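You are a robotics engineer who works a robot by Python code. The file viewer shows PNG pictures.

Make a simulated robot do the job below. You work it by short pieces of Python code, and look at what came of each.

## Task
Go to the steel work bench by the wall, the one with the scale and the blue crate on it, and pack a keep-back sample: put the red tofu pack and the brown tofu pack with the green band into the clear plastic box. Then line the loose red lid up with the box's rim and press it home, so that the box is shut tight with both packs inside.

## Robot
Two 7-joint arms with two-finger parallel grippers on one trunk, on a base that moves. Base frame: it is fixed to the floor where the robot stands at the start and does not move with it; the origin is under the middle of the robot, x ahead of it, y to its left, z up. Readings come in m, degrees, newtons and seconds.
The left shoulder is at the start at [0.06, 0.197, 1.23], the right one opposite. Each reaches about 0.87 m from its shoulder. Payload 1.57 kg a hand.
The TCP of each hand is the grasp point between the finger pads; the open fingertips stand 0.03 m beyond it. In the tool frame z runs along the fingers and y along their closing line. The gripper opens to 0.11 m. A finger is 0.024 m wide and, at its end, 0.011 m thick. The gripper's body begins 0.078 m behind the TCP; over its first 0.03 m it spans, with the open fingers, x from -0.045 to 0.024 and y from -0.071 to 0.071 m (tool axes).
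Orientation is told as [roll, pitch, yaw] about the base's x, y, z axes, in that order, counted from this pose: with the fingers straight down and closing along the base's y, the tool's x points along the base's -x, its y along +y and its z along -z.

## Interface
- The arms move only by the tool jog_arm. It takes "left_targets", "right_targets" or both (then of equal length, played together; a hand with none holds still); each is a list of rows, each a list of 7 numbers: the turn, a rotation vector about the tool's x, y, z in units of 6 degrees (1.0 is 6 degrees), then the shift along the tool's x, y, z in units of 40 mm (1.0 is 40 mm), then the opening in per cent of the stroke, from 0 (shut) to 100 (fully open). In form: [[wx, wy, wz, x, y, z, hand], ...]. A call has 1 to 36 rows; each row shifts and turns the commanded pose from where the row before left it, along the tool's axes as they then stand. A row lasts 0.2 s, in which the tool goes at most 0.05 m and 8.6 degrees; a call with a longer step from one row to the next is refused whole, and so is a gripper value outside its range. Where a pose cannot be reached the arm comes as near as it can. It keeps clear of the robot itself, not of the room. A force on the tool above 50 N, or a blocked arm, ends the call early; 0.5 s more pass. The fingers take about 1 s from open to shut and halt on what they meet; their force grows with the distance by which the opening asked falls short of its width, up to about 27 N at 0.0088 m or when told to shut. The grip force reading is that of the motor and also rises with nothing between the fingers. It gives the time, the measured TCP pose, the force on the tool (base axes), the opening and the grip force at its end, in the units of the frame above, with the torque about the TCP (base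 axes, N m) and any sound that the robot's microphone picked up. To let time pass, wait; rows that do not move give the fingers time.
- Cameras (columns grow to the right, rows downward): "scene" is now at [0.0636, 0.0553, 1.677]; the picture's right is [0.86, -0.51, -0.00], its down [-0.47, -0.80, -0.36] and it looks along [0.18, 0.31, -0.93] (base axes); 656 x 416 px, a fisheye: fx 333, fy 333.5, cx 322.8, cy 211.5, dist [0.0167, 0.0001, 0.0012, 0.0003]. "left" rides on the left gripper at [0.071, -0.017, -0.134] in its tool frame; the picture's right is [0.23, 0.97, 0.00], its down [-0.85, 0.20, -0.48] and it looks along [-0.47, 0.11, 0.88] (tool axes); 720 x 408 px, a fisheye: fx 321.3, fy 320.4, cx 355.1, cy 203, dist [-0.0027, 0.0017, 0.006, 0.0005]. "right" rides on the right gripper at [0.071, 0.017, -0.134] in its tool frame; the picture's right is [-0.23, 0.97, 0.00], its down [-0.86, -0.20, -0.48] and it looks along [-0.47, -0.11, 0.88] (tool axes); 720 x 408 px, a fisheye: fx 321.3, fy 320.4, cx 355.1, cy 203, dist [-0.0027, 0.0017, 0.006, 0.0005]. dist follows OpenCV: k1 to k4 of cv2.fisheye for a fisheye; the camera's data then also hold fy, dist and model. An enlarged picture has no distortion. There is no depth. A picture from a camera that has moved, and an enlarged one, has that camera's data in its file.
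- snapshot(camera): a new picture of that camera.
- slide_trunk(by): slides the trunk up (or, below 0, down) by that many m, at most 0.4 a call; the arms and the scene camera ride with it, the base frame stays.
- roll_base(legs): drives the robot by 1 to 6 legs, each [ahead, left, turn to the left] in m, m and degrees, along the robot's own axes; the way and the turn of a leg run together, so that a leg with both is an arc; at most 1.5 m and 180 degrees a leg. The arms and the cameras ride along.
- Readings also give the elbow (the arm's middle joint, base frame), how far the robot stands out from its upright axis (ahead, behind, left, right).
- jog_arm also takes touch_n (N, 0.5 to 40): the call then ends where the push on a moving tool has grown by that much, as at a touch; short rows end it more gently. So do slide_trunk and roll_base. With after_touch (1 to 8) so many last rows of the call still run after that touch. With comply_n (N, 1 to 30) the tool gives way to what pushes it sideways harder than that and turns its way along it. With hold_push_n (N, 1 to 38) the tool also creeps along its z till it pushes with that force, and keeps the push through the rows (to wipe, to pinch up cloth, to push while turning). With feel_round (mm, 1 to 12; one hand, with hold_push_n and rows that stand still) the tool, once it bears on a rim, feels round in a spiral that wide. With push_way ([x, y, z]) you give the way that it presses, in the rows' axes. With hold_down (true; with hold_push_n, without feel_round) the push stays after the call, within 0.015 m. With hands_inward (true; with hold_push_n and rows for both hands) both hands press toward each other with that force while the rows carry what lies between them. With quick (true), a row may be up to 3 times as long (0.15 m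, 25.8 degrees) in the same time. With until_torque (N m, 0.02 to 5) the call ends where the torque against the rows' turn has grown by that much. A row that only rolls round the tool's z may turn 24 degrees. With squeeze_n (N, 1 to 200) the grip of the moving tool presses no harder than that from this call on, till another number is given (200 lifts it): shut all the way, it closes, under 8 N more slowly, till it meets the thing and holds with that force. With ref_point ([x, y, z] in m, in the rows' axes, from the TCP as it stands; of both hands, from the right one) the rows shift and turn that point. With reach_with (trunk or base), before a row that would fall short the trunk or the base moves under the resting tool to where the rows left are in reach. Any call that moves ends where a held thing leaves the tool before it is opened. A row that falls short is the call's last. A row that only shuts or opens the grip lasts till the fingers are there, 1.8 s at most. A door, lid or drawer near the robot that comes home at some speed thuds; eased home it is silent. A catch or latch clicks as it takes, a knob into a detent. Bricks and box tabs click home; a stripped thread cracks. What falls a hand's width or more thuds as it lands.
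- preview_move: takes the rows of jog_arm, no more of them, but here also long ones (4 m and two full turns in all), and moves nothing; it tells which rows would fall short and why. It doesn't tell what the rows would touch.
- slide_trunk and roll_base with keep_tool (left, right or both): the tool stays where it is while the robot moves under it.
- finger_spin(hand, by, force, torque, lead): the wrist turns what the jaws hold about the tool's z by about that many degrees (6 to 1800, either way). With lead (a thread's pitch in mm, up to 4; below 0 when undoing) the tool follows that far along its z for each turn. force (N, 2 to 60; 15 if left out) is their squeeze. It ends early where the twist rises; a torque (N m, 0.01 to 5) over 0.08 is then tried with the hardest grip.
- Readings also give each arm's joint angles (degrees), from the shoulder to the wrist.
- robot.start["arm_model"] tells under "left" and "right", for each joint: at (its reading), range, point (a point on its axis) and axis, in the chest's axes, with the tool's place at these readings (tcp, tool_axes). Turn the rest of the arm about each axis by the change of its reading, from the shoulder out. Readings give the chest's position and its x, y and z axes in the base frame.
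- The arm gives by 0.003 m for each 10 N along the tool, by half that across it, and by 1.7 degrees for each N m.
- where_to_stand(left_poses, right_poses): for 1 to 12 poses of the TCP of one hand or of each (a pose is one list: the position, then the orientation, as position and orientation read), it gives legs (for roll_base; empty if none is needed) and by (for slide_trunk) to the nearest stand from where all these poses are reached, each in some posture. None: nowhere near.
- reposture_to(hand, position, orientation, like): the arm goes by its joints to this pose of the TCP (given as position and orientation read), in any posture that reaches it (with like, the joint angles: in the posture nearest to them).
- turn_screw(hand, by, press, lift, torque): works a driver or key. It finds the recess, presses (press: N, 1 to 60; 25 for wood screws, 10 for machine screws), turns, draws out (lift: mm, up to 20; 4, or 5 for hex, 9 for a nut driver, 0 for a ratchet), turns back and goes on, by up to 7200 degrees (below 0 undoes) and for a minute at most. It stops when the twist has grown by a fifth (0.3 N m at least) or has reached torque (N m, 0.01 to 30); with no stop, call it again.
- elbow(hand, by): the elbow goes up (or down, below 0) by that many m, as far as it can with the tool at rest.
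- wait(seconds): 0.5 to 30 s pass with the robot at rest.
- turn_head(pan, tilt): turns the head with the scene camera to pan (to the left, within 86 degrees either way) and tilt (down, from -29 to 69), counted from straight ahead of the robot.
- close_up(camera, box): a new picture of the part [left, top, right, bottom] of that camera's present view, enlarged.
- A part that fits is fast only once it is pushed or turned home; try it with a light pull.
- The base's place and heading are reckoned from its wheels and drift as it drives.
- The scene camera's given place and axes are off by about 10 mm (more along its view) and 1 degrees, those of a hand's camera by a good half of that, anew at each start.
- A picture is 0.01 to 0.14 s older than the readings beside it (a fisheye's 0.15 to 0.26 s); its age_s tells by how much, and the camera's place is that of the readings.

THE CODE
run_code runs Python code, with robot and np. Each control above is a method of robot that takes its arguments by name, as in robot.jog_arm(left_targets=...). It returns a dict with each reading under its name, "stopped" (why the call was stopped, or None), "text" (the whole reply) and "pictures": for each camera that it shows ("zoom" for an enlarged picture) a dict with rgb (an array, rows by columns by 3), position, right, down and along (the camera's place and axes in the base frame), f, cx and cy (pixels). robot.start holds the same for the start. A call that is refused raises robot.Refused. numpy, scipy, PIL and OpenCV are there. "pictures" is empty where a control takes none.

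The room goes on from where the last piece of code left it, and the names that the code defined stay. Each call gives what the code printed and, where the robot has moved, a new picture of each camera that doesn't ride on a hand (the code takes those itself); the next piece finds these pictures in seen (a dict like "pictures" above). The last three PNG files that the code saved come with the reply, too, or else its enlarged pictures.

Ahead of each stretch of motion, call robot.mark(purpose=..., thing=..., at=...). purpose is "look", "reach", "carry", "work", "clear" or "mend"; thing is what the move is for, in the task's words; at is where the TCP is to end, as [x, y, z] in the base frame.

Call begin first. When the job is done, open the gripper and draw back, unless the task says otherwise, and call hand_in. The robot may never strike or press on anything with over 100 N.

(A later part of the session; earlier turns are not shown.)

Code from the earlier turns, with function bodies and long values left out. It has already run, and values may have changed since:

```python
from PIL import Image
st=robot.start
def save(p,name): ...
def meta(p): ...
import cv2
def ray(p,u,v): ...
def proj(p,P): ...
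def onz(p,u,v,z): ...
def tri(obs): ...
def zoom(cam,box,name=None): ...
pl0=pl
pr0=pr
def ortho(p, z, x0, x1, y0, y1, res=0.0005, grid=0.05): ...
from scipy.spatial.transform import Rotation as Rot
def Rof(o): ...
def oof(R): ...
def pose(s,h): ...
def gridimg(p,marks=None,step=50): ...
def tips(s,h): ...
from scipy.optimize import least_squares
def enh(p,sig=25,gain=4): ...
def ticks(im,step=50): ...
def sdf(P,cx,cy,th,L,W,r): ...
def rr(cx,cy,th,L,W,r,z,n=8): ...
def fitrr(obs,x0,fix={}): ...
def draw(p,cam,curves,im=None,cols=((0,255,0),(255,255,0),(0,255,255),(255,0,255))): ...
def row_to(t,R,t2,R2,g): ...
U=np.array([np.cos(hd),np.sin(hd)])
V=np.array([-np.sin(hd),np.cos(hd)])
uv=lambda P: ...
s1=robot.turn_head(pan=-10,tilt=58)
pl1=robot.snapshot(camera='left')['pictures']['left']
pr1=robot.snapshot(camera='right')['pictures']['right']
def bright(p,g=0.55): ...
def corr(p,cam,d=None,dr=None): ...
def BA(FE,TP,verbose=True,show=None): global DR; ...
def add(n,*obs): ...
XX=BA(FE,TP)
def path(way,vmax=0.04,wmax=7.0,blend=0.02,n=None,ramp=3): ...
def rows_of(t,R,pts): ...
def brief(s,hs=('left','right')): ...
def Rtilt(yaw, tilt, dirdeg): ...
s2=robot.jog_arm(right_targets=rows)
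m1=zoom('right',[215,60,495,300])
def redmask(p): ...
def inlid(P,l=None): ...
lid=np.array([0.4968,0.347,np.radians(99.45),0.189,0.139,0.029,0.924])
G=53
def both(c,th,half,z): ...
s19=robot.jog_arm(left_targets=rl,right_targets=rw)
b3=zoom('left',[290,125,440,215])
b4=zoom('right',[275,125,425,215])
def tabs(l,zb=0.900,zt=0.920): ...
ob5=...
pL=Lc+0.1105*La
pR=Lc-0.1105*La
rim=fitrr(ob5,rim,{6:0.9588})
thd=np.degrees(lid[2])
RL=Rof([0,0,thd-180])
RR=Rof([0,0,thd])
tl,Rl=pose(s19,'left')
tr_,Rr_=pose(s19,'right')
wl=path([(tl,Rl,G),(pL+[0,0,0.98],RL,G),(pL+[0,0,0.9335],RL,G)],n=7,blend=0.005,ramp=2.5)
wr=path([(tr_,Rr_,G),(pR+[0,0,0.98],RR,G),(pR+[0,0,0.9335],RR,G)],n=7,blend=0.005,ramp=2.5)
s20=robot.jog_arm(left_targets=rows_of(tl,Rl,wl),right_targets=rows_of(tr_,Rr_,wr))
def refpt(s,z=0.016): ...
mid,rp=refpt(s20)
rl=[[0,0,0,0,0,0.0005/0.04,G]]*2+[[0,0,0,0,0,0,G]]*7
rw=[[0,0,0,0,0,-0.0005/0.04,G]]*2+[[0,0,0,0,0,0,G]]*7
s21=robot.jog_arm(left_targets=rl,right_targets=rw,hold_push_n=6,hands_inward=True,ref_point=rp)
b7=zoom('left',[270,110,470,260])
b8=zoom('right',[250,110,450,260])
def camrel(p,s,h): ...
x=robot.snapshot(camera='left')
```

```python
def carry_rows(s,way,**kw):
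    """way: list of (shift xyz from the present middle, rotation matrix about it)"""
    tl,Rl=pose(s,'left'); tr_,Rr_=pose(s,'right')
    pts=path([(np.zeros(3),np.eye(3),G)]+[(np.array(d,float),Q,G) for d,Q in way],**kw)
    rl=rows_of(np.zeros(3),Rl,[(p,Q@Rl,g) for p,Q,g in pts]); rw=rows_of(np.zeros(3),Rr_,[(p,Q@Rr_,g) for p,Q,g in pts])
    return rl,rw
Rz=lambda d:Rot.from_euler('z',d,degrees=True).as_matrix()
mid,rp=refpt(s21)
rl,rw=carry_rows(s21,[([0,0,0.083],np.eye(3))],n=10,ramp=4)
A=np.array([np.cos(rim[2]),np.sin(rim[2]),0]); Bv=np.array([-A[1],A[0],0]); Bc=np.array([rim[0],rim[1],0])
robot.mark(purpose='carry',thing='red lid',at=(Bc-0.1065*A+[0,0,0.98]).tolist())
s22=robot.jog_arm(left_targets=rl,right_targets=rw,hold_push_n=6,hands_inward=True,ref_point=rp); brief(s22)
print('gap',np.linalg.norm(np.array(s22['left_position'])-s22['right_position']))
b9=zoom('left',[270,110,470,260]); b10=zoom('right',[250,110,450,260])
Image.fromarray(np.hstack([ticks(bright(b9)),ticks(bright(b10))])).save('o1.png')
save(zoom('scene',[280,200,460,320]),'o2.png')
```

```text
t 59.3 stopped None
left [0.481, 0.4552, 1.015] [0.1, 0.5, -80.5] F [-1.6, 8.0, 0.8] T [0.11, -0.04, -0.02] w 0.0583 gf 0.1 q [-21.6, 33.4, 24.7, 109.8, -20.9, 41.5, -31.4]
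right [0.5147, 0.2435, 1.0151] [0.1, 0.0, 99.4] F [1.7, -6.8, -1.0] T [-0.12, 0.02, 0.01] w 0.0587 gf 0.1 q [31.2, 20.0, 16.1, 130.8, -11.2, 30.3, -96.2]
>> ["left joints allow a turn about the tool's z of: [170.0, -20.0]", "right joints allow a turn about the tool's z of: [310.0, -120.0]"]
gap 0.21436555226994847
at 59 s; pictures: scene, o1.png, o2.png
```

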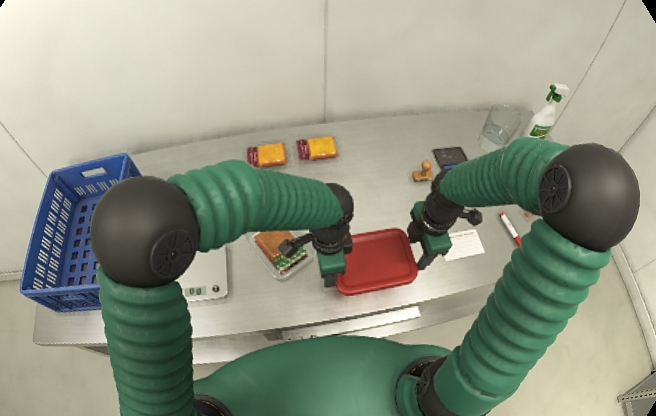

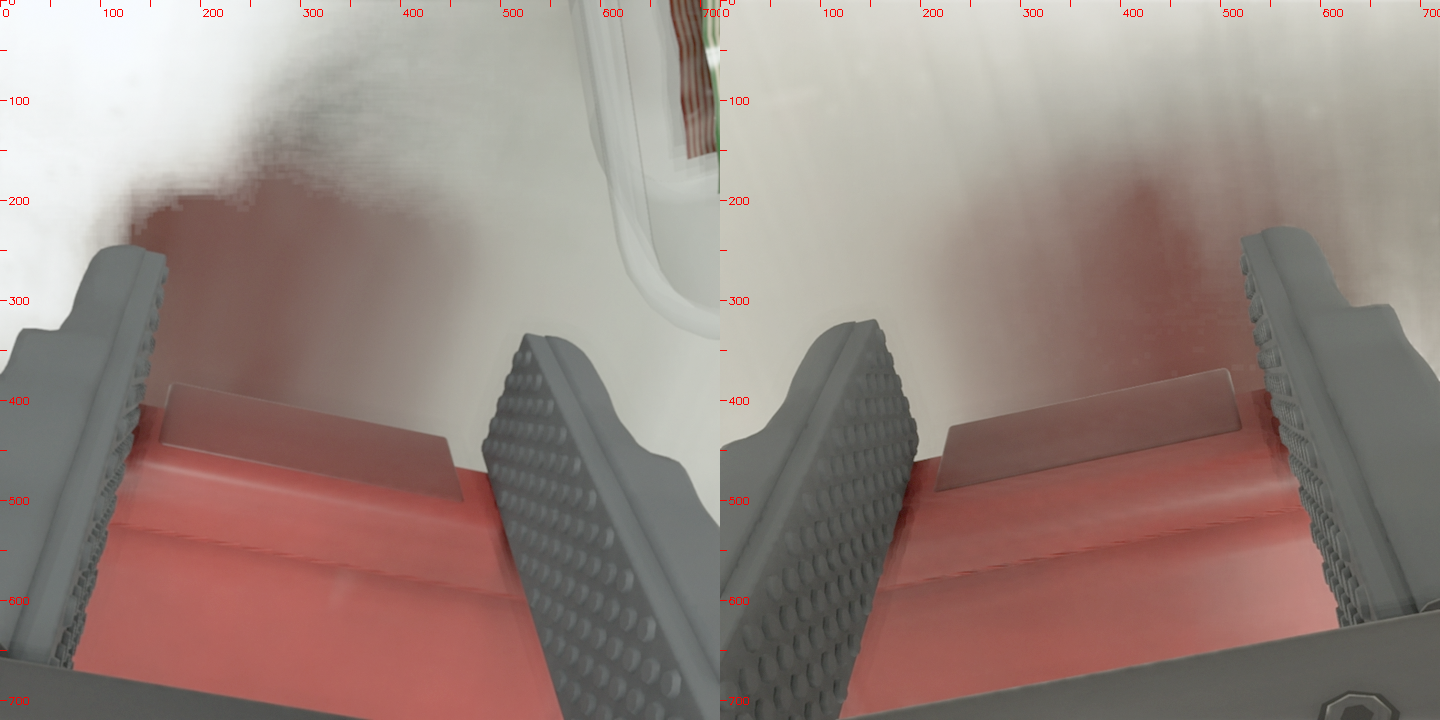

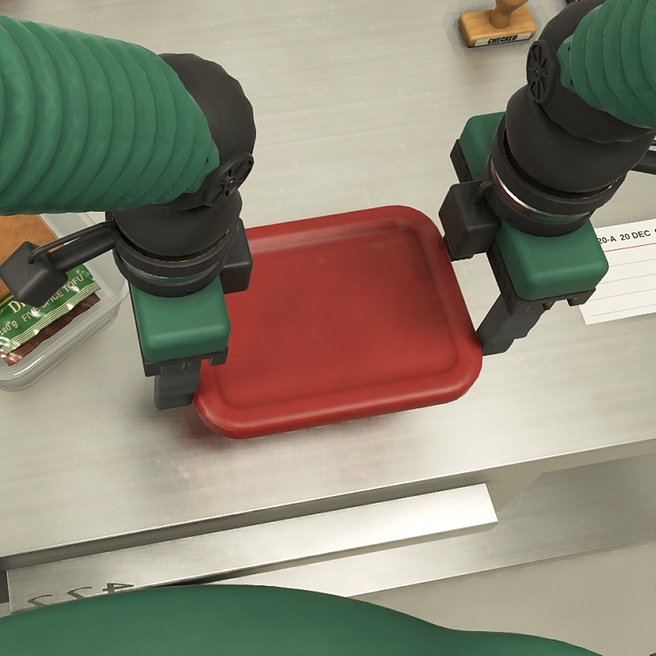

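```python
def toolcam(p,h):
    sg=-1 if h=='left' else 1
    al=np.array([-0.466,-sg*0.1097,0.878]); al/=np.linalg.norm(al); ri=np.array([-sg*0.2278,0.9737,0]); ri-=al*(ri@al); ri/=np.linalg.norm(ri)
    q=dict(p); q['position']=np.array([0.071,sg*0.0163,-0.134]); q['along']=al; q['right']=ri; q['down']=np.cross(al,ri)
    return corr(q,h)
def onx(q,u,v,x):
    d=ray(q,u,v); return q['position']+d*(x-q['position'][0])/d[0]
ql=toolcam(b9,'left'); qr=toolcam(b10,'right')
TLt=np.array([onx(ql,u,v,-0.012) for u,v in[(160,443),(464,502),(170,381),(447,437)]]); TRt=np.array([onx(qr,u,v,-0.012) for u,v in[(215,492),(522,429),(230,427),(509,367)]])
print(np.round(TLt,4),np.round(TRt,4))
tl,Rl=pose(s22,'left'); tr_,Rr_=pose(s22,'right')
eL=tl+Rl@TLt[:2].mean(0); eR=tr_+Rr_@TRt[:2].mean(0); lc=(eL+eR)/2; lth=np.degrees(np.arctan2(*(eL-eR)[[1,0]])); print(eL,eR,lc,lth)
mid,rp=refpt(s22)
dth=np.degrees(rim[2])-lth; Q=Rz(dth)
goalmid=Bc+Q@((mid-lc)*[1,1,0]); d=(goalmid-mid)*[1,1,0]; print(d,dth)
rl,rw=carry_rows(s22,[(d*0.5+[0,0,0.004],Rz(dth*0.5)),(d*0.95+[0,0,0.0],Rz(dth*0.95)),(d+[0,0,-0.012],Q)],n=26,ramp=6,blend=0.006)
try: print(robot.preview_move(left_targets=rl,right_targets=rw,ref_point=rp)['text'])
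except Exception as e: print('ERR',e)
```

```text
[[-0.012  -0.0248  0.0132]
 [-0.012   0.0246  0.0134]
 [-0.012  -0.0253  0.0346]
 [-0.012   0.0246  0.0346]] [[-0.012  -0.0245  0.0096]
 [-0.012   0.0241  0.0098]
 [-0.012  -0.0247  0.031 ]
 [-0.012   0.0245  0.0316]]
[0.48291172 0.44347121 1.00159347] [0.51293022 0.25537034 1.00541184] [0.49792097 0.34942078 1.00350266] 99.06721614148474
[ 0.07194627  0.22519352 -0.        ] -59.971865175342906
every row is in reach
at 59 s; pictures: scene
```

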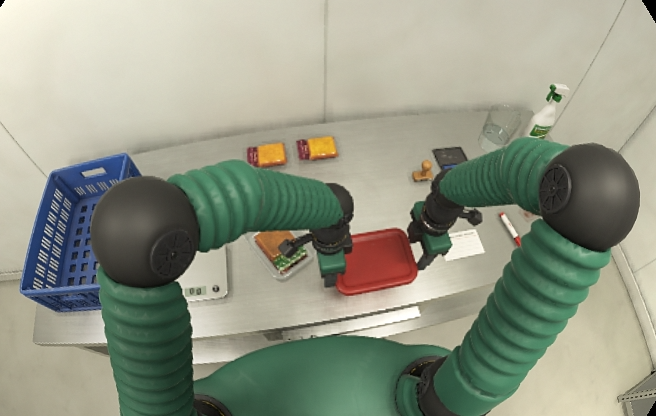

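```python
s23=robot.jog_arm(left_targets=rl,right_targets=rw,hold_push_n=7,hands_inward=True,ref_point=rp); brief(s23)
print('gap',np.linalg.norm(np.array(s23['left_position'])-s23['right_position']),'mid',refpt(s23)[0],'goal',goalmid)
b11=zoom('left',[230,90,510,290]); b12=zoom('right',[210,90,490,290])
Image.fromarray(np.hstack([draw(b11,'left',[rr(*rim)],ticks(b11['rgb'])),draw(b12,'right',[rr(*rim)],ticks(b12['rgb']))])).save('o1.png')
Image.fromarray(np.hstack([ticks(enh(b11)),ticks(enh(b12))])).save('o2.png')
save(zoom('scene',[210,170,350,300]),'o3.png')
```

```text
t 64.9 stopped None
left [0.6267, 0.6158, 1.0023] [0.6, -0.1, -140.6] F [-0.2, 0.3, 0.8] T [-0.01, 0.01, 0.01] w 0.0583 gf 0.0 q [7.6, 50.3, 35.7, 87.0, -33.6, 53.2, -111.6]
right [0.5068, 0.5364, 1.0069] [-0.3, 0.0, 39.7] F [-0.1, -1.6, 8.4] T [-0.33, -0.18, -0.03] w 0.0589 gf 0.9 q [-24.0, 30.7, 6.7, 113.1, -6.6, 36.4, 4.9]
>> ["left joints allow a turn about the tool's z of: [70.0, -240.0]", "right joints allow a turn about the tool's z of: [20.0, -220.0]"]
gap 0.14388026271869261 mid [0.56675 0.5761  0.9886 ] goal [0.56979627 0.57454352 0.        ]
at 65 s; pictures: scene, o1.png, o2.png, o3.png
```

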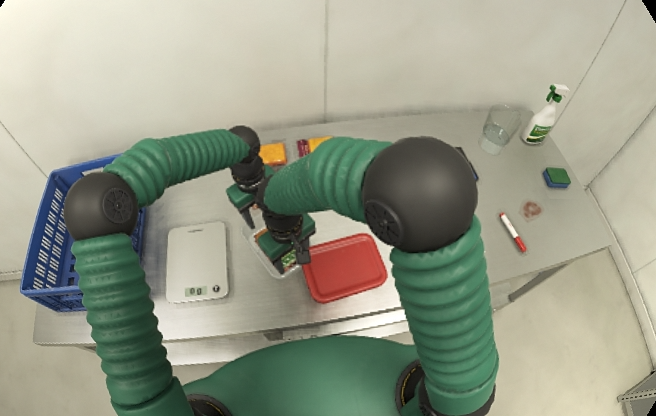

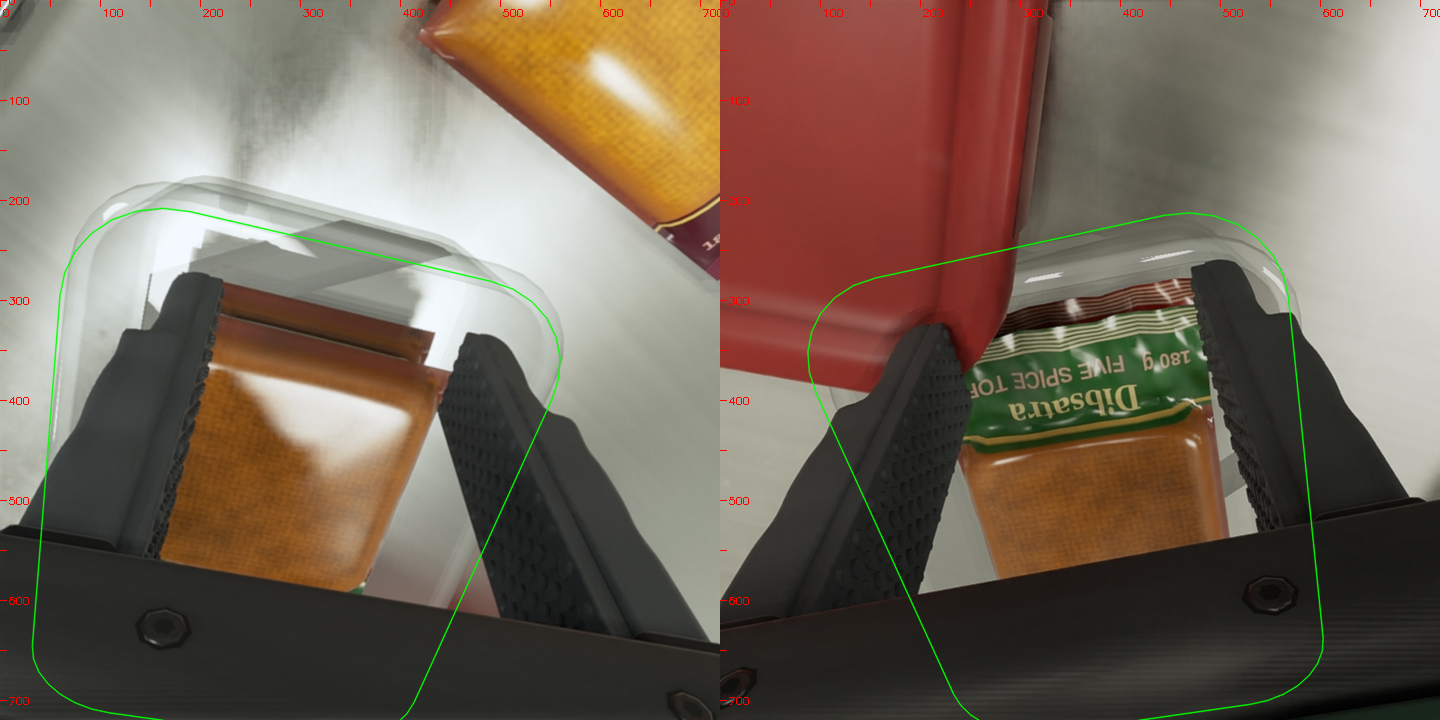

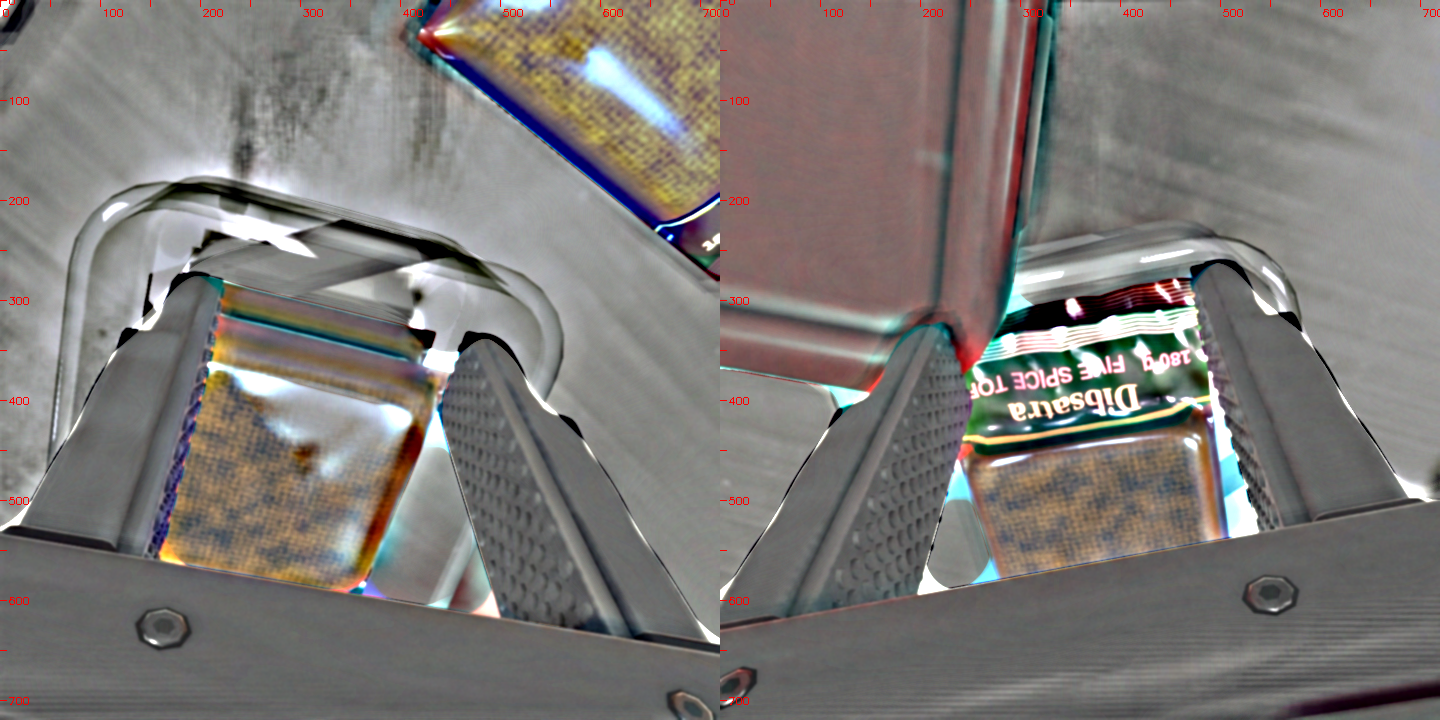

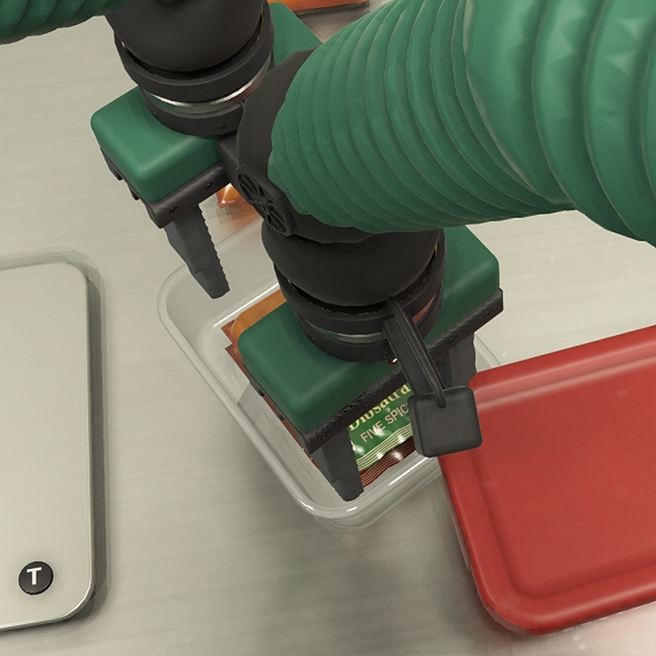

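```python
print(s23['text'])
pr6=robot.snapshot(camera='right')['pictures']['right']; pl6=robot.snapshot(camera='left')['pictures']['left']
Image.fromarray(np.vstack([pl6['rgb'],pr6['rgb']])).save('o1.png')
d1=zoom('scene',[290,220,400,315]); Image.fromarray(ticks(d1['rgb'])).save('o2.png')
d2=zoom('right',[110,0,380,250]); Image.fromarray(ticks(bright(d2,0.7))).save('o3.png')
```

```text
time_s: 64.9
left_position: [0.6267, 0.6158, 1.0023]
left_orientation: [0.6, -0.1, -140.6]
left_ft_force: [-0.2, 0.3, 0.8]
left_ft_torque: [-0.01, 0.01, 0.01]
left_grip_width: 0.0583
left_grasp_force: 0.0
left_joint angles: [7.6, 50.3, 35.7, 87.0, -33.6, 53.2, -111.6]
left_elbow: [0.3805, 0.7277, 1.4084]
right_position: [0.5068, 0.5364, 1.0069]
right_orientation: [-0.3, 0.0, 39.7]
right_ft_force: [-0.1, -1.6, 8.4]
right_ft_torque: [-0.33, -0.18, -0.03]
right_grip_width: 0.0589
right_grasp_force: 0.9
right_joint angles: [-24.0, 30.7, 6.7, 113.1, -6.6, 36.4, 4.9]
right_elbow: [0.3489, 0.3931, 1.4769]
left joints allow a turn about the tool's z of: [70.0, -240.0]
right joints allow a turn about the tool's z of: [20.0, -220.0]
trunk travel left (down, up): [-0.725, 0.265]
robot x, y, heading: [0.1008, 0.4695, 9.6]
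stands out: [0.618, 0.322, 0.299, 0.306]
chest position: [0.1035, 0.4705, 1.228]
chest axes: [[0.9863, 0.1652, -0.0019], [-0.1652, 0.9863, -0.0005], [0.0018, 0.0008, 1.0]]
head pan, tilt: [-9.9, 57.9]
at 65 s; pictures: o1.png, o2.png, o3.png
```

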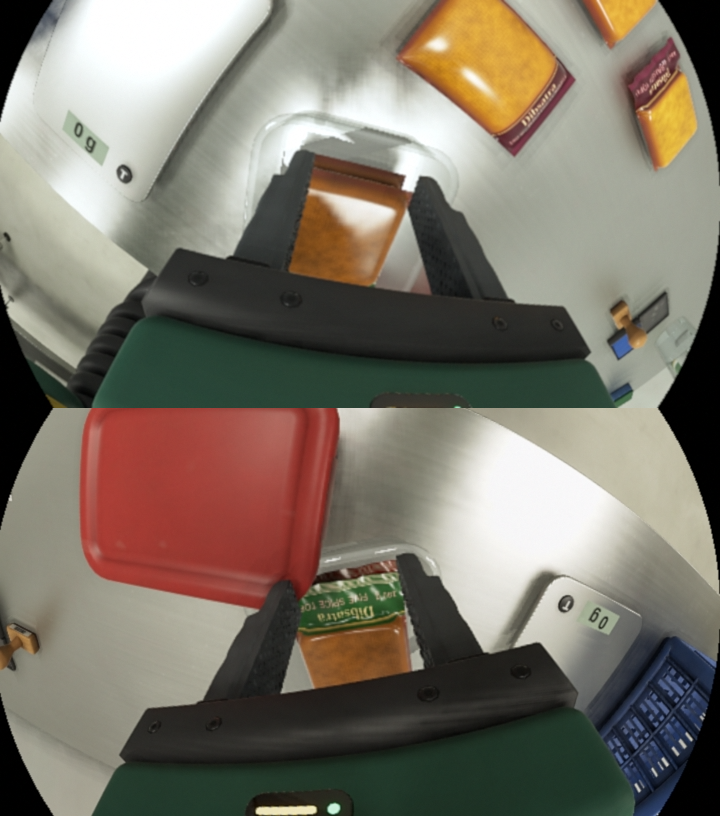

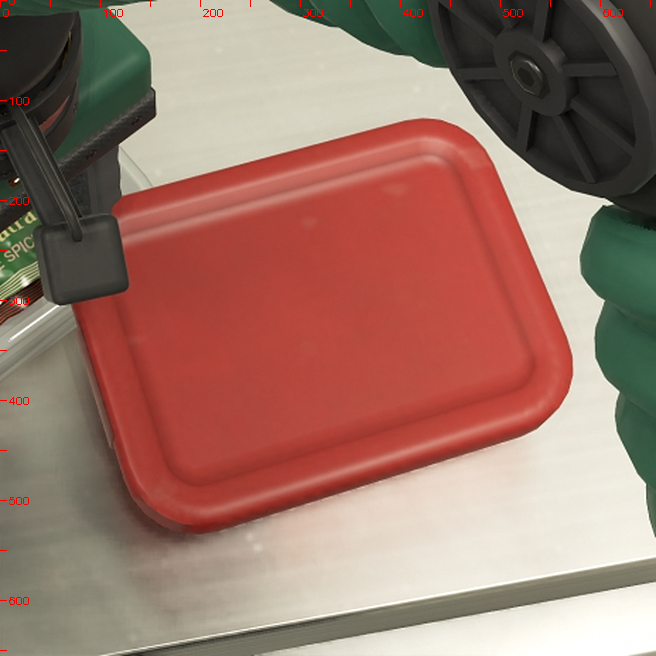

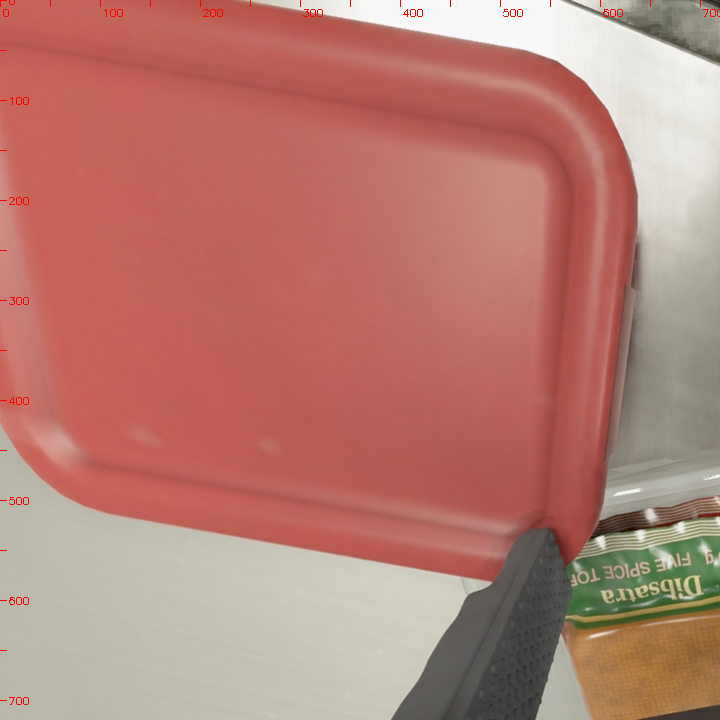

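```python
# lid-frame model: origin at centre, z=0 at the tabs' feet
lid_old=np.array([0.4968,0.3470,np.radians(99.35)])
SC={n:inlid(XX[n],np.r_[lid_old,0,0,0,0])-[0,0,0.9] for n in('sc1','sc2','sc3','sc4')}
for n in SC: SC[n][2]=0.0225
def fitlid(ptobs,edgeobs,x0):
    def res(x):
        R=Rot.from_rotvec(x[3:]).as_matrix(); r=[]
        for c,p,n,u,v in ptobs:
            q=corr(p,c); P=x[:3]+R@SC[n]; r+=list((proj(q,P)[0]-[u,v])/p['f']*np.linalg.norm(P-q['position'])*1000)
        for c,p,pts,zl in edgeobs:
            q=corr(p,c); o=R.T@(q['position']-x[:3])
            for u,v in pts:
                d=R.T@ray(q,u,v); P=o+d*(zl-o[2])/d[2]; r.append(float(sdf(P,0,0,0,0.189,0.139,0.029))*1000)
        return np.array(r)
    s=least_squares(res,x0,loss='soft_l1',x_scale=0.01); R=Rot.from_rotvec(s.x[3:])
    print('lid origin',np.round(s.x[:3],4),'yaw,pitch,roll',np.round(R.as_euler('ZYX',degrees=True),1),'rms',np.round(np.sqrt(np.mean(s.fun**2)),2))
    return s.x
xl=fitlid([('right',d2,'sc1',269,445),('right',d2,'sc2',146,436),('right',d2,'sc3',322,275),('right',d2,'sc4',541,399),('scene',d1,'sc1',309,222),('scene',d1,'sc2',394,189),('scene',d1,'sc3',310,350)],
 [('right',d2,[(20,452),(70,500),(200,530),(400,566),(300,14),(480,42),(560,62),(620,130)],0.0235),('scene',d1,[(200,175),(350,135),(430,118),(485,145),(530,240),(572,355),(555,410)],0.0235),('scene',d1,[(520,435),(400,472),(250,520),(190,532)],0.012)],
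 [0.485,0.41,0.925,0.3,0,np.radians(103)])
def lidpts(x,loc): return x[:3]+np.atleast_2d(loc)@Rot.from_rotvec(x[3:]).as_matrix().T
for nm,loc in dict(Ltab_near=[0.094,0.0245,0],Ltab_far=[0.094,-0.0245,0],Rtab_near=[-0.094,0.0245,0],Rtab_far=[-0.094,-0.0245,0],skirt_farL=[0.086,-0.061,0.01],skirt_nearL=[0.086,0.061,0.01],skirt_farR=[-0.086,-0.061,0.01],skirt_nearR=[-0.086,0.061,0.01],top_farL=[0.086,-0.061,0.026]).items():
    P=lidpts(xl,loc)[0]; print(nm,np.round(P,4),'rim sdf',round(float(sdf(P,*rim[:6])),4))
print('right tips',np.round(tips(s23,'right'),4))
rim3=fitrr([('left',b11,[(160,181),(110,195),(72,240),(62,320),(50,430),(490,262),(540,290),(563,345),(550,395)]),('right',b12,[(320,262),(400,245),(480,235),(540,255),(577,310)])],rim,{3:0.1844,4:0.1333,5:0.0284,6:0.9588})
def plan(curves,name,x0=0.36,x1=0.74,y0=0.2,y1=0.72,res=0.0006):
    im=np.full((int((x1-x0)/res),int((y1-y0)/res),3),255,np.uint8)
    for c,col in curves:
        uv=np.stack([(y1-c[:,1])/res,(x1-c[:,0])/res],1); cv2.polylines(im,[np.round(uv).astype(np.int32)],False,col,1,cv2.LINE_AA)
    for x in np.arange(0.4,x1,0.05): cv2.putText(im,'%.2f'%x,(2,int((x1-x)/res)),0,0.4,(0,0,255),1)
    for y in np.arange(0.25,y1,0.05): cv2.putText(im,'%.2f'%y,(int((y1-y)/res)-14,12),0,0.4,(0,0,255),1)
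    Image.fromarray(im).save(name)
def fing(t,R,w):
    return [np.array([t+R@[x,sy*(w/2+d),0.03] for x,d in[(-.012,0),(.012,0),(.012,.011),(-.012,.011),(-.012,0)]]) for sy in(1,-1)]
edge=np.array([np.r_[0.452*U+v*V,0.9] for v in(0,0.8)])
plan([(rr(*rim3),(0,150,0)),(rr(rim3[0],rim3[1],rim3[2],0.175,0.124,0.024,0.96),(0,200,0)),(lidpts(xl,rr(0,0,0,0.189,0.139,0.029,0.01)),(255,0,0)),(lidpts(xl,[[0.094,0.0245,0],[0.094,-0.0245,0]]),(0,0,0)),(lidpts(xl,[[-0.094,0.0245,0],[-0.094,-0.0245,0]]),(0,0,0)),(edge,(0,0,0))]+[(f,(0,0,255)) for h in('left','right') for f in fing(*pose(s23,h),0.0585)],'o1.png')
```

```text
lid origin [0.5008 0.4165 0.9369] yaw,pitch,roll [107.8  -3.1  -5.2] rms 1.59
Ltab_near [0.4489 0.4985 0.9398] rim sdf 0.0496
Ltab_far [0.4954 0.5132 0.9442] rim sdf 0.0042
Rtab_near [0.5062 0.3198 0.9297] rim sdf 0.1604
Rtab_far [0.5528 0.3345 0.9341] rim sdf 0.142
skirt_farL [0.5319 0.5158 0.957 ] rim sdf -0.0256
skirt_nearL [0.416  0.4792 0.946 ] rim sdf 0.0873
skirt_farR [0.5843 0.3522 0.9478] rim sdf 0.1291
skirt_nearR [0.4684 0.3157 0.9368] rim sdf 0.1753
top_farL [0.5307 0.5145 0.9729] rim sdf -0.024
right tips [[0.5349 0.5213 0.9771]
 [0.5165 0.506  0.9771]
 [0.542  0.5128 0.9771]
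 [0.5235 0.4975 0.9771]
 [0.4973 0.5666 0.9767]
 [0.4789 0.5513 0.9767]
 [0.4903 0.5751 0.9767]
 [0.4718 0.5597 0.9767]]
c [0.5734 0.5786] th 38.18 LWr [0.1844 0.1333 0.0284] z 0.9588 rms 0.68 max 1.21
at 65 s; pictures: o1.png
```

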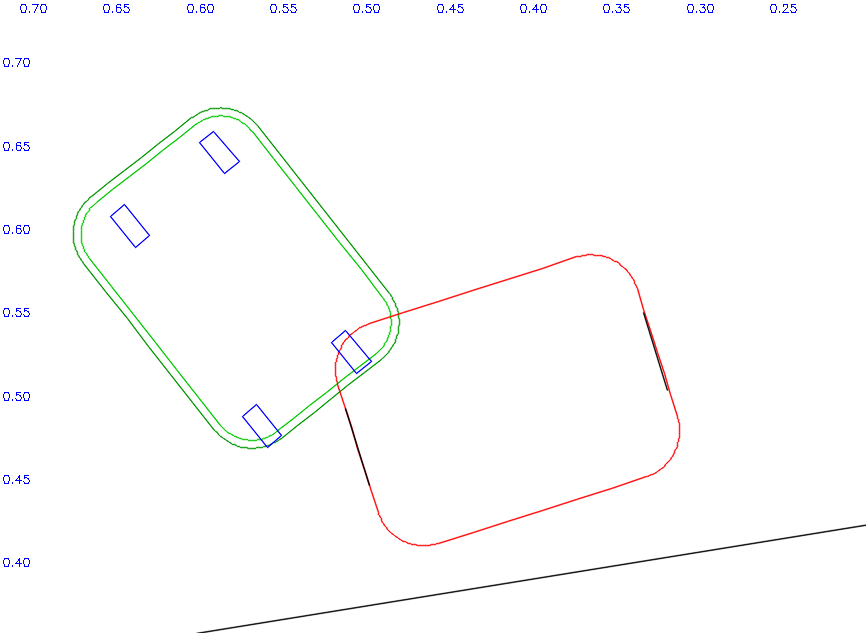

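```python
t,R=pose(s23,'right')
robot.mark(purpose='mend',thing='red lid',at=(t+[0,0,0.04]).tolist())
rows=[[0,0,0,0,0,-d/1000/0.04,G] for d in [1.0]*4+[0.8]*8+[1.2,2,4,7,8,7,4]]
s24=robot.jog_arm(right_targets=rows); brief(s24)
d3=zoom('scene',[280,215,410,320]); Image.fromarray(ticks(d3['rgb'])).save('o1.png')
d4=zoom('right',[110,0,380,250]); Image.fromarray(ticks(bright(d4,0.7))).save('o2.png')
```

```text
t 69.6 stopped None
left [0.627, 0.6157, 1.0023] [0.6, -0.1, -140.6] F [-1.2, 1.0, -0.5] T [0.03, 0.02, -0.03] w 0.0583 gf 0.1 q [7.6, 50.2, 35.7, 87.0, -33.6, 53.2, -111.5]
right [0.5051, 0.5354, 1.0467] [0.1, -0.1, 39.7] F [-0.5, 0.4, 0.1] T [0.01, 0.0, 0.0] w 0.0586 gf 0.1 q [-22.5, 25.1, 8.0, 112.7, -4.9, 42.3, 3.1]
>> ["right joints allow a turn about the tool's z of: [30.0, -220.0]"]
at 70 s; pictures: scene, o1.png, o2.png
```

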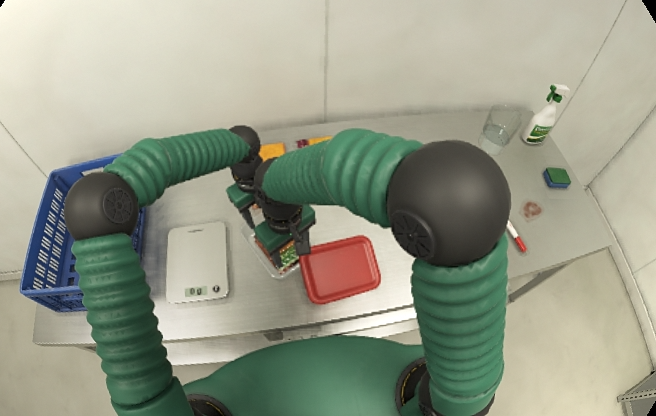

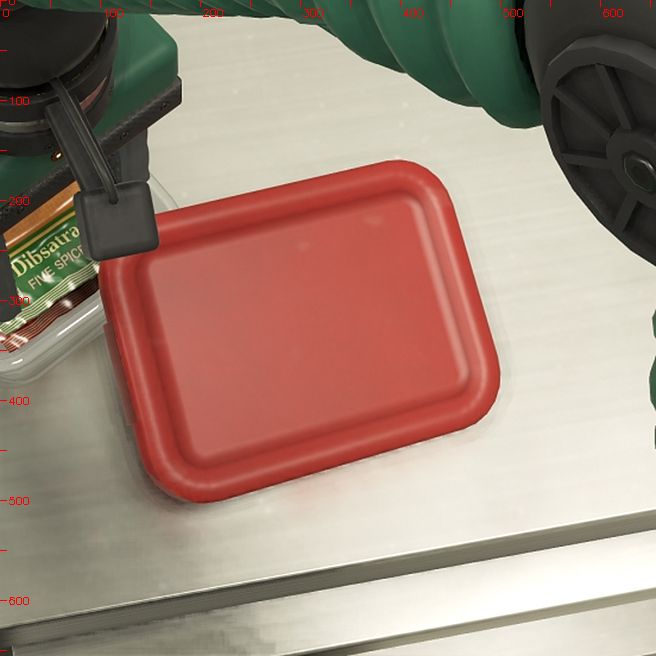

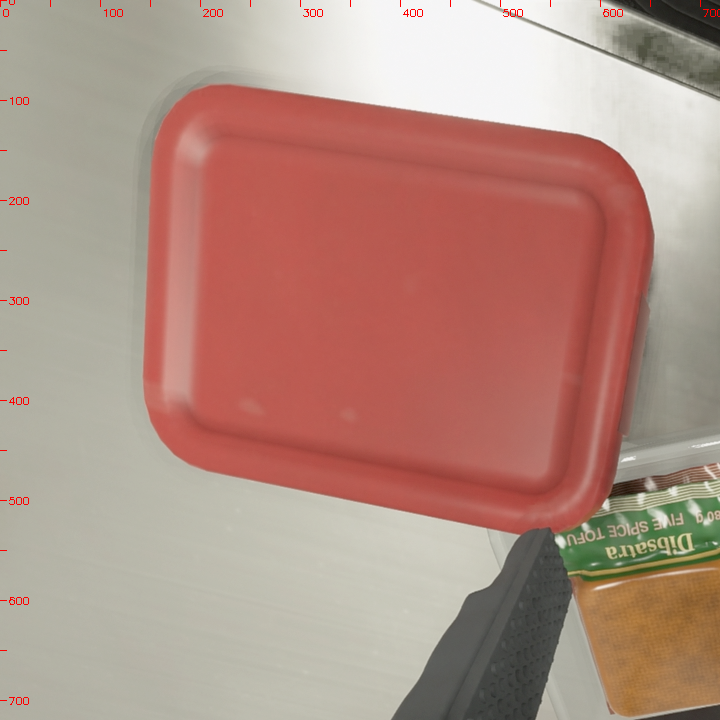

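```python
xl=fitlid([('right',d4,'sc1',347,414),('right',d4,'sc2',252,406),('right',d4,'sc3',410,284),('right',d4,'sc4',571,379),('scene',d3,'sc1',305,245),('scene',d3,'sc2',374,219)],
 [('right',d4,[(143,385),(165,445),(210,471),(350,499),(480,525),(152,170),(175,103),(220,84),(400,108),(570,133),(625,162),(653,235)],0.022),('scene',d3,[(200,203),(300,180),(395,160),(440,178),(470,260),(500,370),(485,412)],0.022),('scene',d3,[(400,447),(300,476),(200,502)],0.016)],xl)
for nm,loc in dict(Ltab_near=[0.094,0.0245,0],Ltab_far=[0.094,-0.0245,0],Rtab_near=[-0.094,0.0245,0],Rtab_far=[-0.094,-0.0245,0],skirt_farL=[0.086,-0.061,0.01],skirt_nearL=[0.086,0.061,0.01],skirt_farR=[-0.086,-0.061,0.01],skirt_nearR=[-0.086,0.061,0.01],top_farL=[0.086,-0.061,0.026]).items():
    P=lidpts(xl,loc)[0]; print(nm,np.round(P,4),'rim sdf',round(float(sdf(P,*rim3[:6])),4))
for zl in(0.004,0.010):
  for e in(1,-1):
    for sy in(1,-1):
        P=lidpts(xl,[[e*x,sy*y,zl] for x in(0.0945,0.1185+0.005) for y in(0.029,0.04)])
        print('finger',zl,e,sy,'z',np.round(P[:,2],3),'sdf',np.round(sdf(P,*rim3[:6]),3))
plan([(rr(*rim3),(0,150,0)),(rr(rim3[0],rim3[1],rim3[2],0.175,0.124,0.024,0.96),(0,200,0)),(lidpts(xl,rr(0,0,0,0.189,0.139,0.029,0.01)),(255,0,0)),(lidpts(xl,[[0.094,0.0245,0],[0.094,-0.0245,0]]),(0,0,0)),(lidpts(xl,[[-0.094,0.0245,0],[-0.094,-0.0245,0]]),(0,0,0)),(edge,(0,0,0))]+[(lidpts(xl,[[e*x,sy*y,0.006] for x,y in[(.0945,.029),(.1185,.029),(.1185,.04),(.0945,.04),(.0945,.029)]]),(0,0,255)) for e in(1,-1) for sy in(1,-1)],'o1.png')
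Image.fromarray(np.hstack([draw(d4,'right',[lidpts(xl,rr(0,0,0,0.189,0.139,0.029,0.022)),rr(*rim3)]),cv2.resize(draw(d3,'scene',[lidpts(xl,rr(0,0,0,0.189,0.139,0.029,0.022)),rr(*rim3)]),(720,720))])).save('o2.png')
```

```text
lid origin [0.5045 0.4236 0.9259] yaw,pitch,roll [108.   -9.1 -18.9] rms 0.6
Ltab_near [0.4533 0.5059 0.9329] rim sdf 0.0471
Ltab_far [0.4982 0.5179 0.9486] rim sdf 0.0044
Rtab_near [0.5108 0.3294 0.9032] rim sdf 0.1549
Rtab_far [0.5556 0.3413 0.9189] rim sdf 0.1396
skirt_farL [0.5315 0.5168 0.9683] rim sdf -0.0211
skirt_nearL [0.4198 0.487  0.9293] rim sdf 0.0852
skirt_farR [0.584  0.3553 0.9412] rim sdf 0.1298
skirt_nearR [0.4723 0.3255 0.9022] rim sdf 0.1697
top_farL [0.5273 0.513  0.9833] rim sdf -0.0154
finger 0.004 1 1 z [0.935 0.932 0.94  0.936] sdf [0.052 0.062 0.043 0.053]
finger 0.004 1 -1 z [0.954 0.957 0.958 0.962] sdf [ 0.002 -0.008 -0.008 -0.018]
finger 0.004 -1 1 z [0.905 0.902 0.901 0.897] sdf [0.158 0.163 0.184 0.188]
finger 0.004 -1 -1 z [0.924 0.928 0.919 0.923] sdf [0.14  0.138 0.168 0.167]
finger 0.01 1 1 z [0.941 0.937 0.945 0.942] sdf [0.054 0.064 0.045 0.055]
finger 0.01 1 -1 z [0.959 0.963 0.964 0.968] sdf [ 0.004 -0.006 -0.006 -0.016]
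finger 0.01 -1 1 z [0.911 0.908 0.906 0.903] sdf [0.16  0.165 0.185 0.19 ]
finger 0.01 -1 -1 z [0.93  0.933 0.925 0.929] sdf [0.141 0.14  0.169 0.168]
at 70 s; pictures: o1.png, o2.png
```

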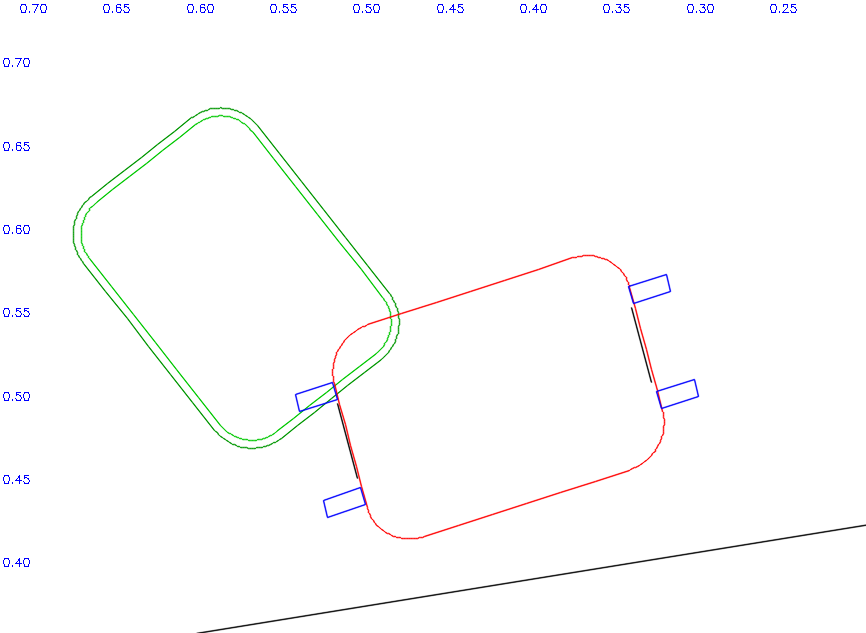

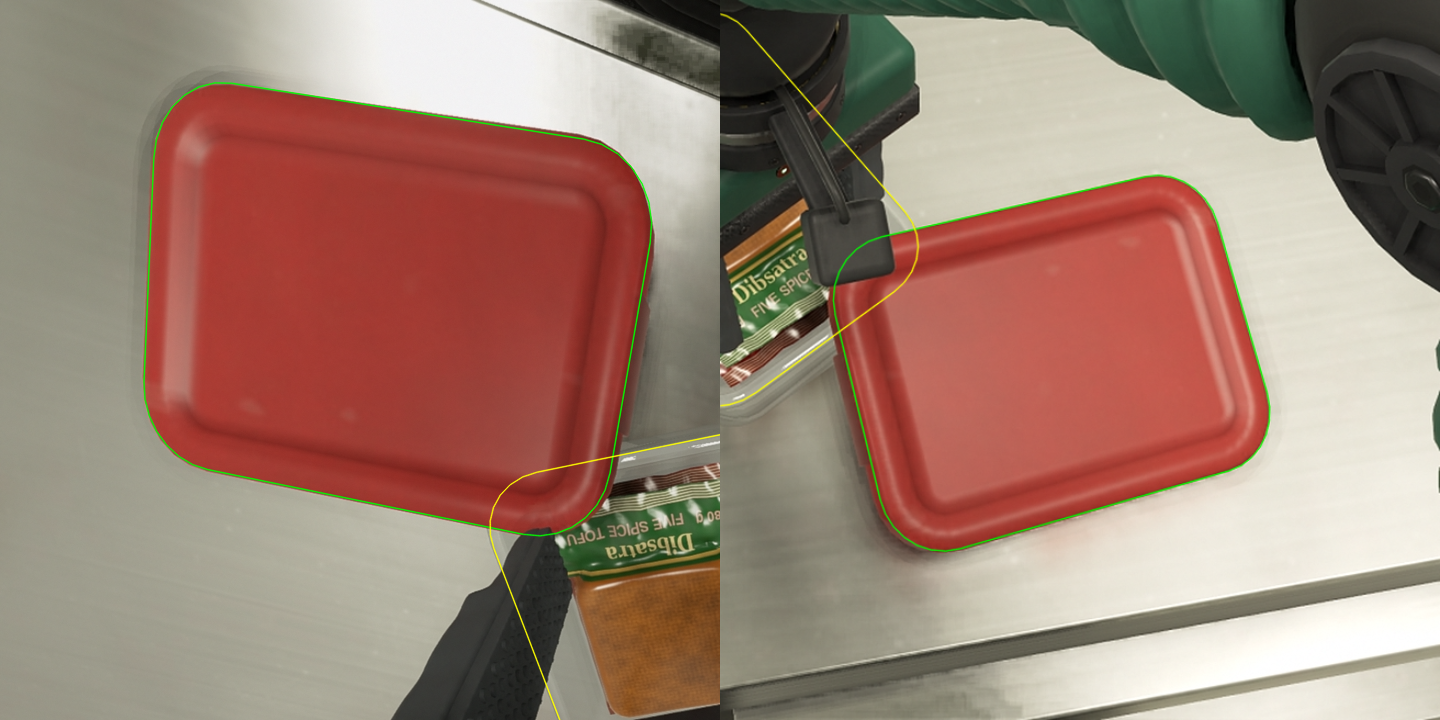

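```python
tl,Rl=pose(s24,'left'); tr_,Rr_=pose(s24,'right')
p0=np.array([0.505,0.570,0.9965]); dv=np.array([np.cos(np.radians(-84)),np.sin(np.radians(-84)),0]); p1=p0+0.078*dv
w1=path([(tr_,Rr_,G),([p0[0],p0[1]-0.003,1.02],Rr_,G),(p0,Rr_,G)],n=7,ramp=2,blend=0.006)
w2=path([(p0,Rr_,G),(p1,Rr_,G)],n=12,ramp=2)
wr=w1+w2
pl_=tl+0.035*A+[0,0,0.035]
wl=path([(tl,Rl,G),(pl_,Rl,G)],n=5,ramp=1.5); wl=wl+[wl[-1]]*(len(wr)-len(wl))
rl=rows_of(tl,Rl,wl); rw=rows_of(tr_,Rr_,wr)
print(robot.preview_move(left_targets=rl,right_targets=rw)['text'])
robot.mark(purpose='mend',thing='red lid',at=p1.tolist())
s25=robot.jog_arm(left_targets=rl,right_targets=rw); brief(s25)
d5=zoom('scene',[280,205,430,325]); Image.fromarray(ticks(d5['rgb'])).save('o1.png')
pr7=robot.snapshot(camera='right')['pictures']['right']; pl7=robot.snapshot(camera='left')['pictures']['left']
Image.fromarray(np.vstack([draw(pl7,'left',[rr(*rim3)]),draw(pr7,'right',[rr(*rim3)])])).save('o2.png')
```

```text
every row is in reach
t 74.4 stopped None
left [0.654, 0.636, 1.0387] [0.6, -0.1, -140.6] F [-0.6, 0.1, 0.4] T [-0.02, 0.01, 0.0] w 0.0583 gf 0.1 q [8.8, 50.8, 37.0, 78.2, -31.8, 60.9, -116.9]
right [0.5133, 0.494, 0.9969] [0.1, -0.1, 39.7] F [0.2, 0.2, 0.3] T [-0.02, -0.02, 0.02] w 0.0586 gf 0.0 q [-17.3, 29.6, 7.1, 118.1, -6.4, 32.5, -1.3]
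>> ["left joints allow a turn about the tool's z of: [70.0, -290.0]", "right joints allow a turn about the tool's z of: [50.0, -220.0]"]
at 74 s; pictures: scene, o1.png, o2.png
```

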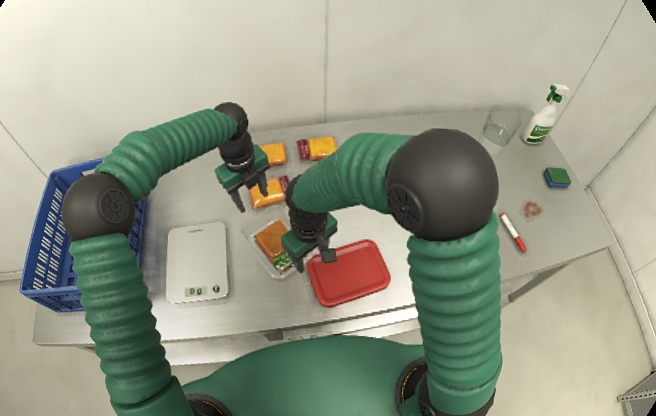

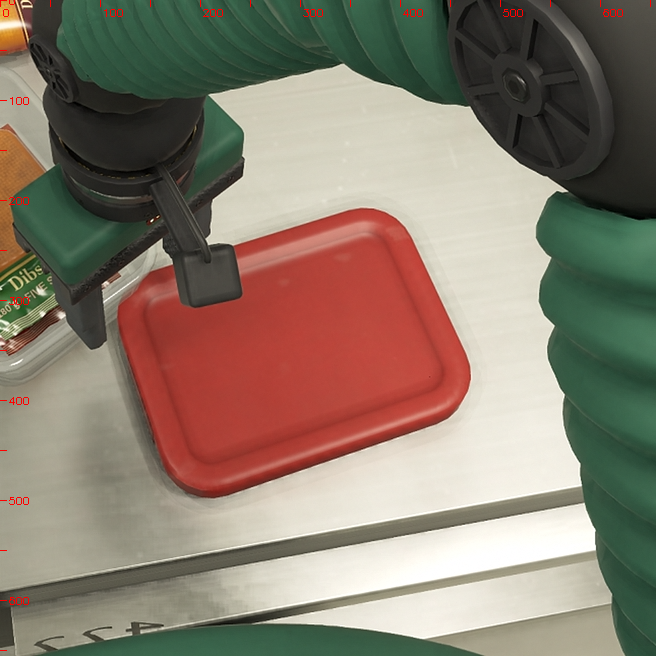

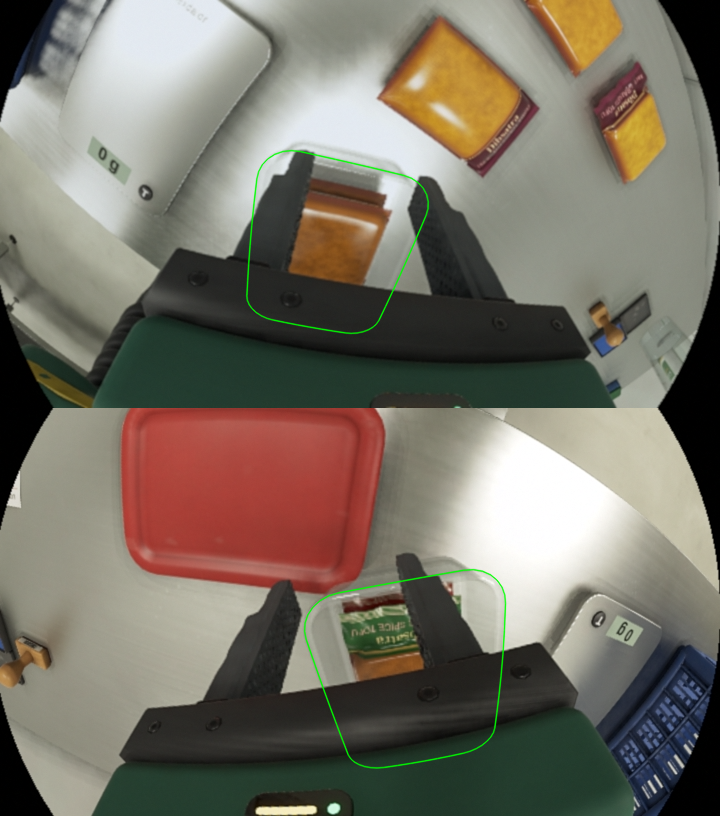

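```python
d6=zoom('right',[135,0,400,200]); Image.fromarray(ticks(bright(d6,0.7))).save('o1.png')
print(d6['f'])
```

```text
627.1
at 74 s; pictures: o1.png
```

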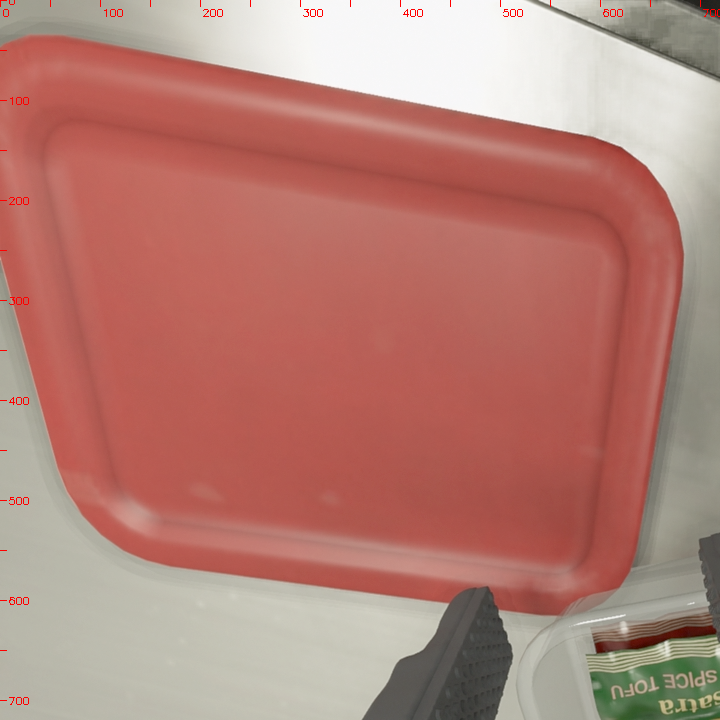

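```python
xl=fitlid([('right',d6,'sc1',331,499),('right',d6,'sc2',206,492),('right',d6,'sc3',384,342),('right',d6,'sc4',591,451),('scene',d5,'sc2',342,257),('scene',d5,'sc1',283,279)],
 [('right',d6,[(10,295),(55,465),(85,520),(160,564),(300,582),(430,599),(60,35),(300,80),(590,135),(650,168),(684,255),(660,420),(635,560)],0.0225),('scene',d5,[(260,237),(360,208),(405,225),(440,295),(470,375),(118,315)],0.0225),('scene',d5,[(430,426),(330,460),(220,496)],0.012)],[0.49,0.39,0.9,0,0,np.radians(108)])
for e in(1,):
    for sy in(1,-1):
        P=lidpts(xl,[[e*x,sy*y,0.004] for x in(0.0945,0.1185+0.005) for y in(0.029,0.045)])
        print('finger',e,sy,'sdf',np.round(sdf(P,*rim3[:6]),3))
print('lid to rim',sdf(lidpts(xl,rr(0,0,0,0.189,0.139,0.029,0.01)),*rim3[:6]).min())
plan([(rr(*rim3),(0,150,0)),(rr(rim3[0],rim3[1],rim3[2],0.175,0.124,0.024,0.96),(0,200,0)),(lidpts(xl,rr(0,0,0,0.189,0.139,0.029,0.01)),(255,0,0)),(lidpts(xl,[[0.094,0.0245,0],[0.094,-0.0245,0]]),(0,0,0)),(lidpts(xl,[[-0.094,0.0245,0],[-0.094,-0.0245,0]]),(0,0,0)),(edge,(0,0,0))]+[(lidpts(xl,[[e*x,sy*y,0.006] for x,y in[(.0995,.029),(.1235,.029),(.1235,.045),(.0995,.045),(.0995,.029)]]),(0,0,255)) for e in(1,-1) for sy in(1,-1)],'o1.png')
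```

```text
lid origin [0.5009 0.4002 0.902 ] yaw,pitch,roll [107.8   0.9  -0.9] rms 0.87
finger 1 1 sdf [0.069 0.084 0.059 0.074]
finger 1 -1 sdf [ 0.015  0.     0.005 -0.01 ]
lid to rim -0.01333169581342487
at 74 s; pictures: o1.png
```

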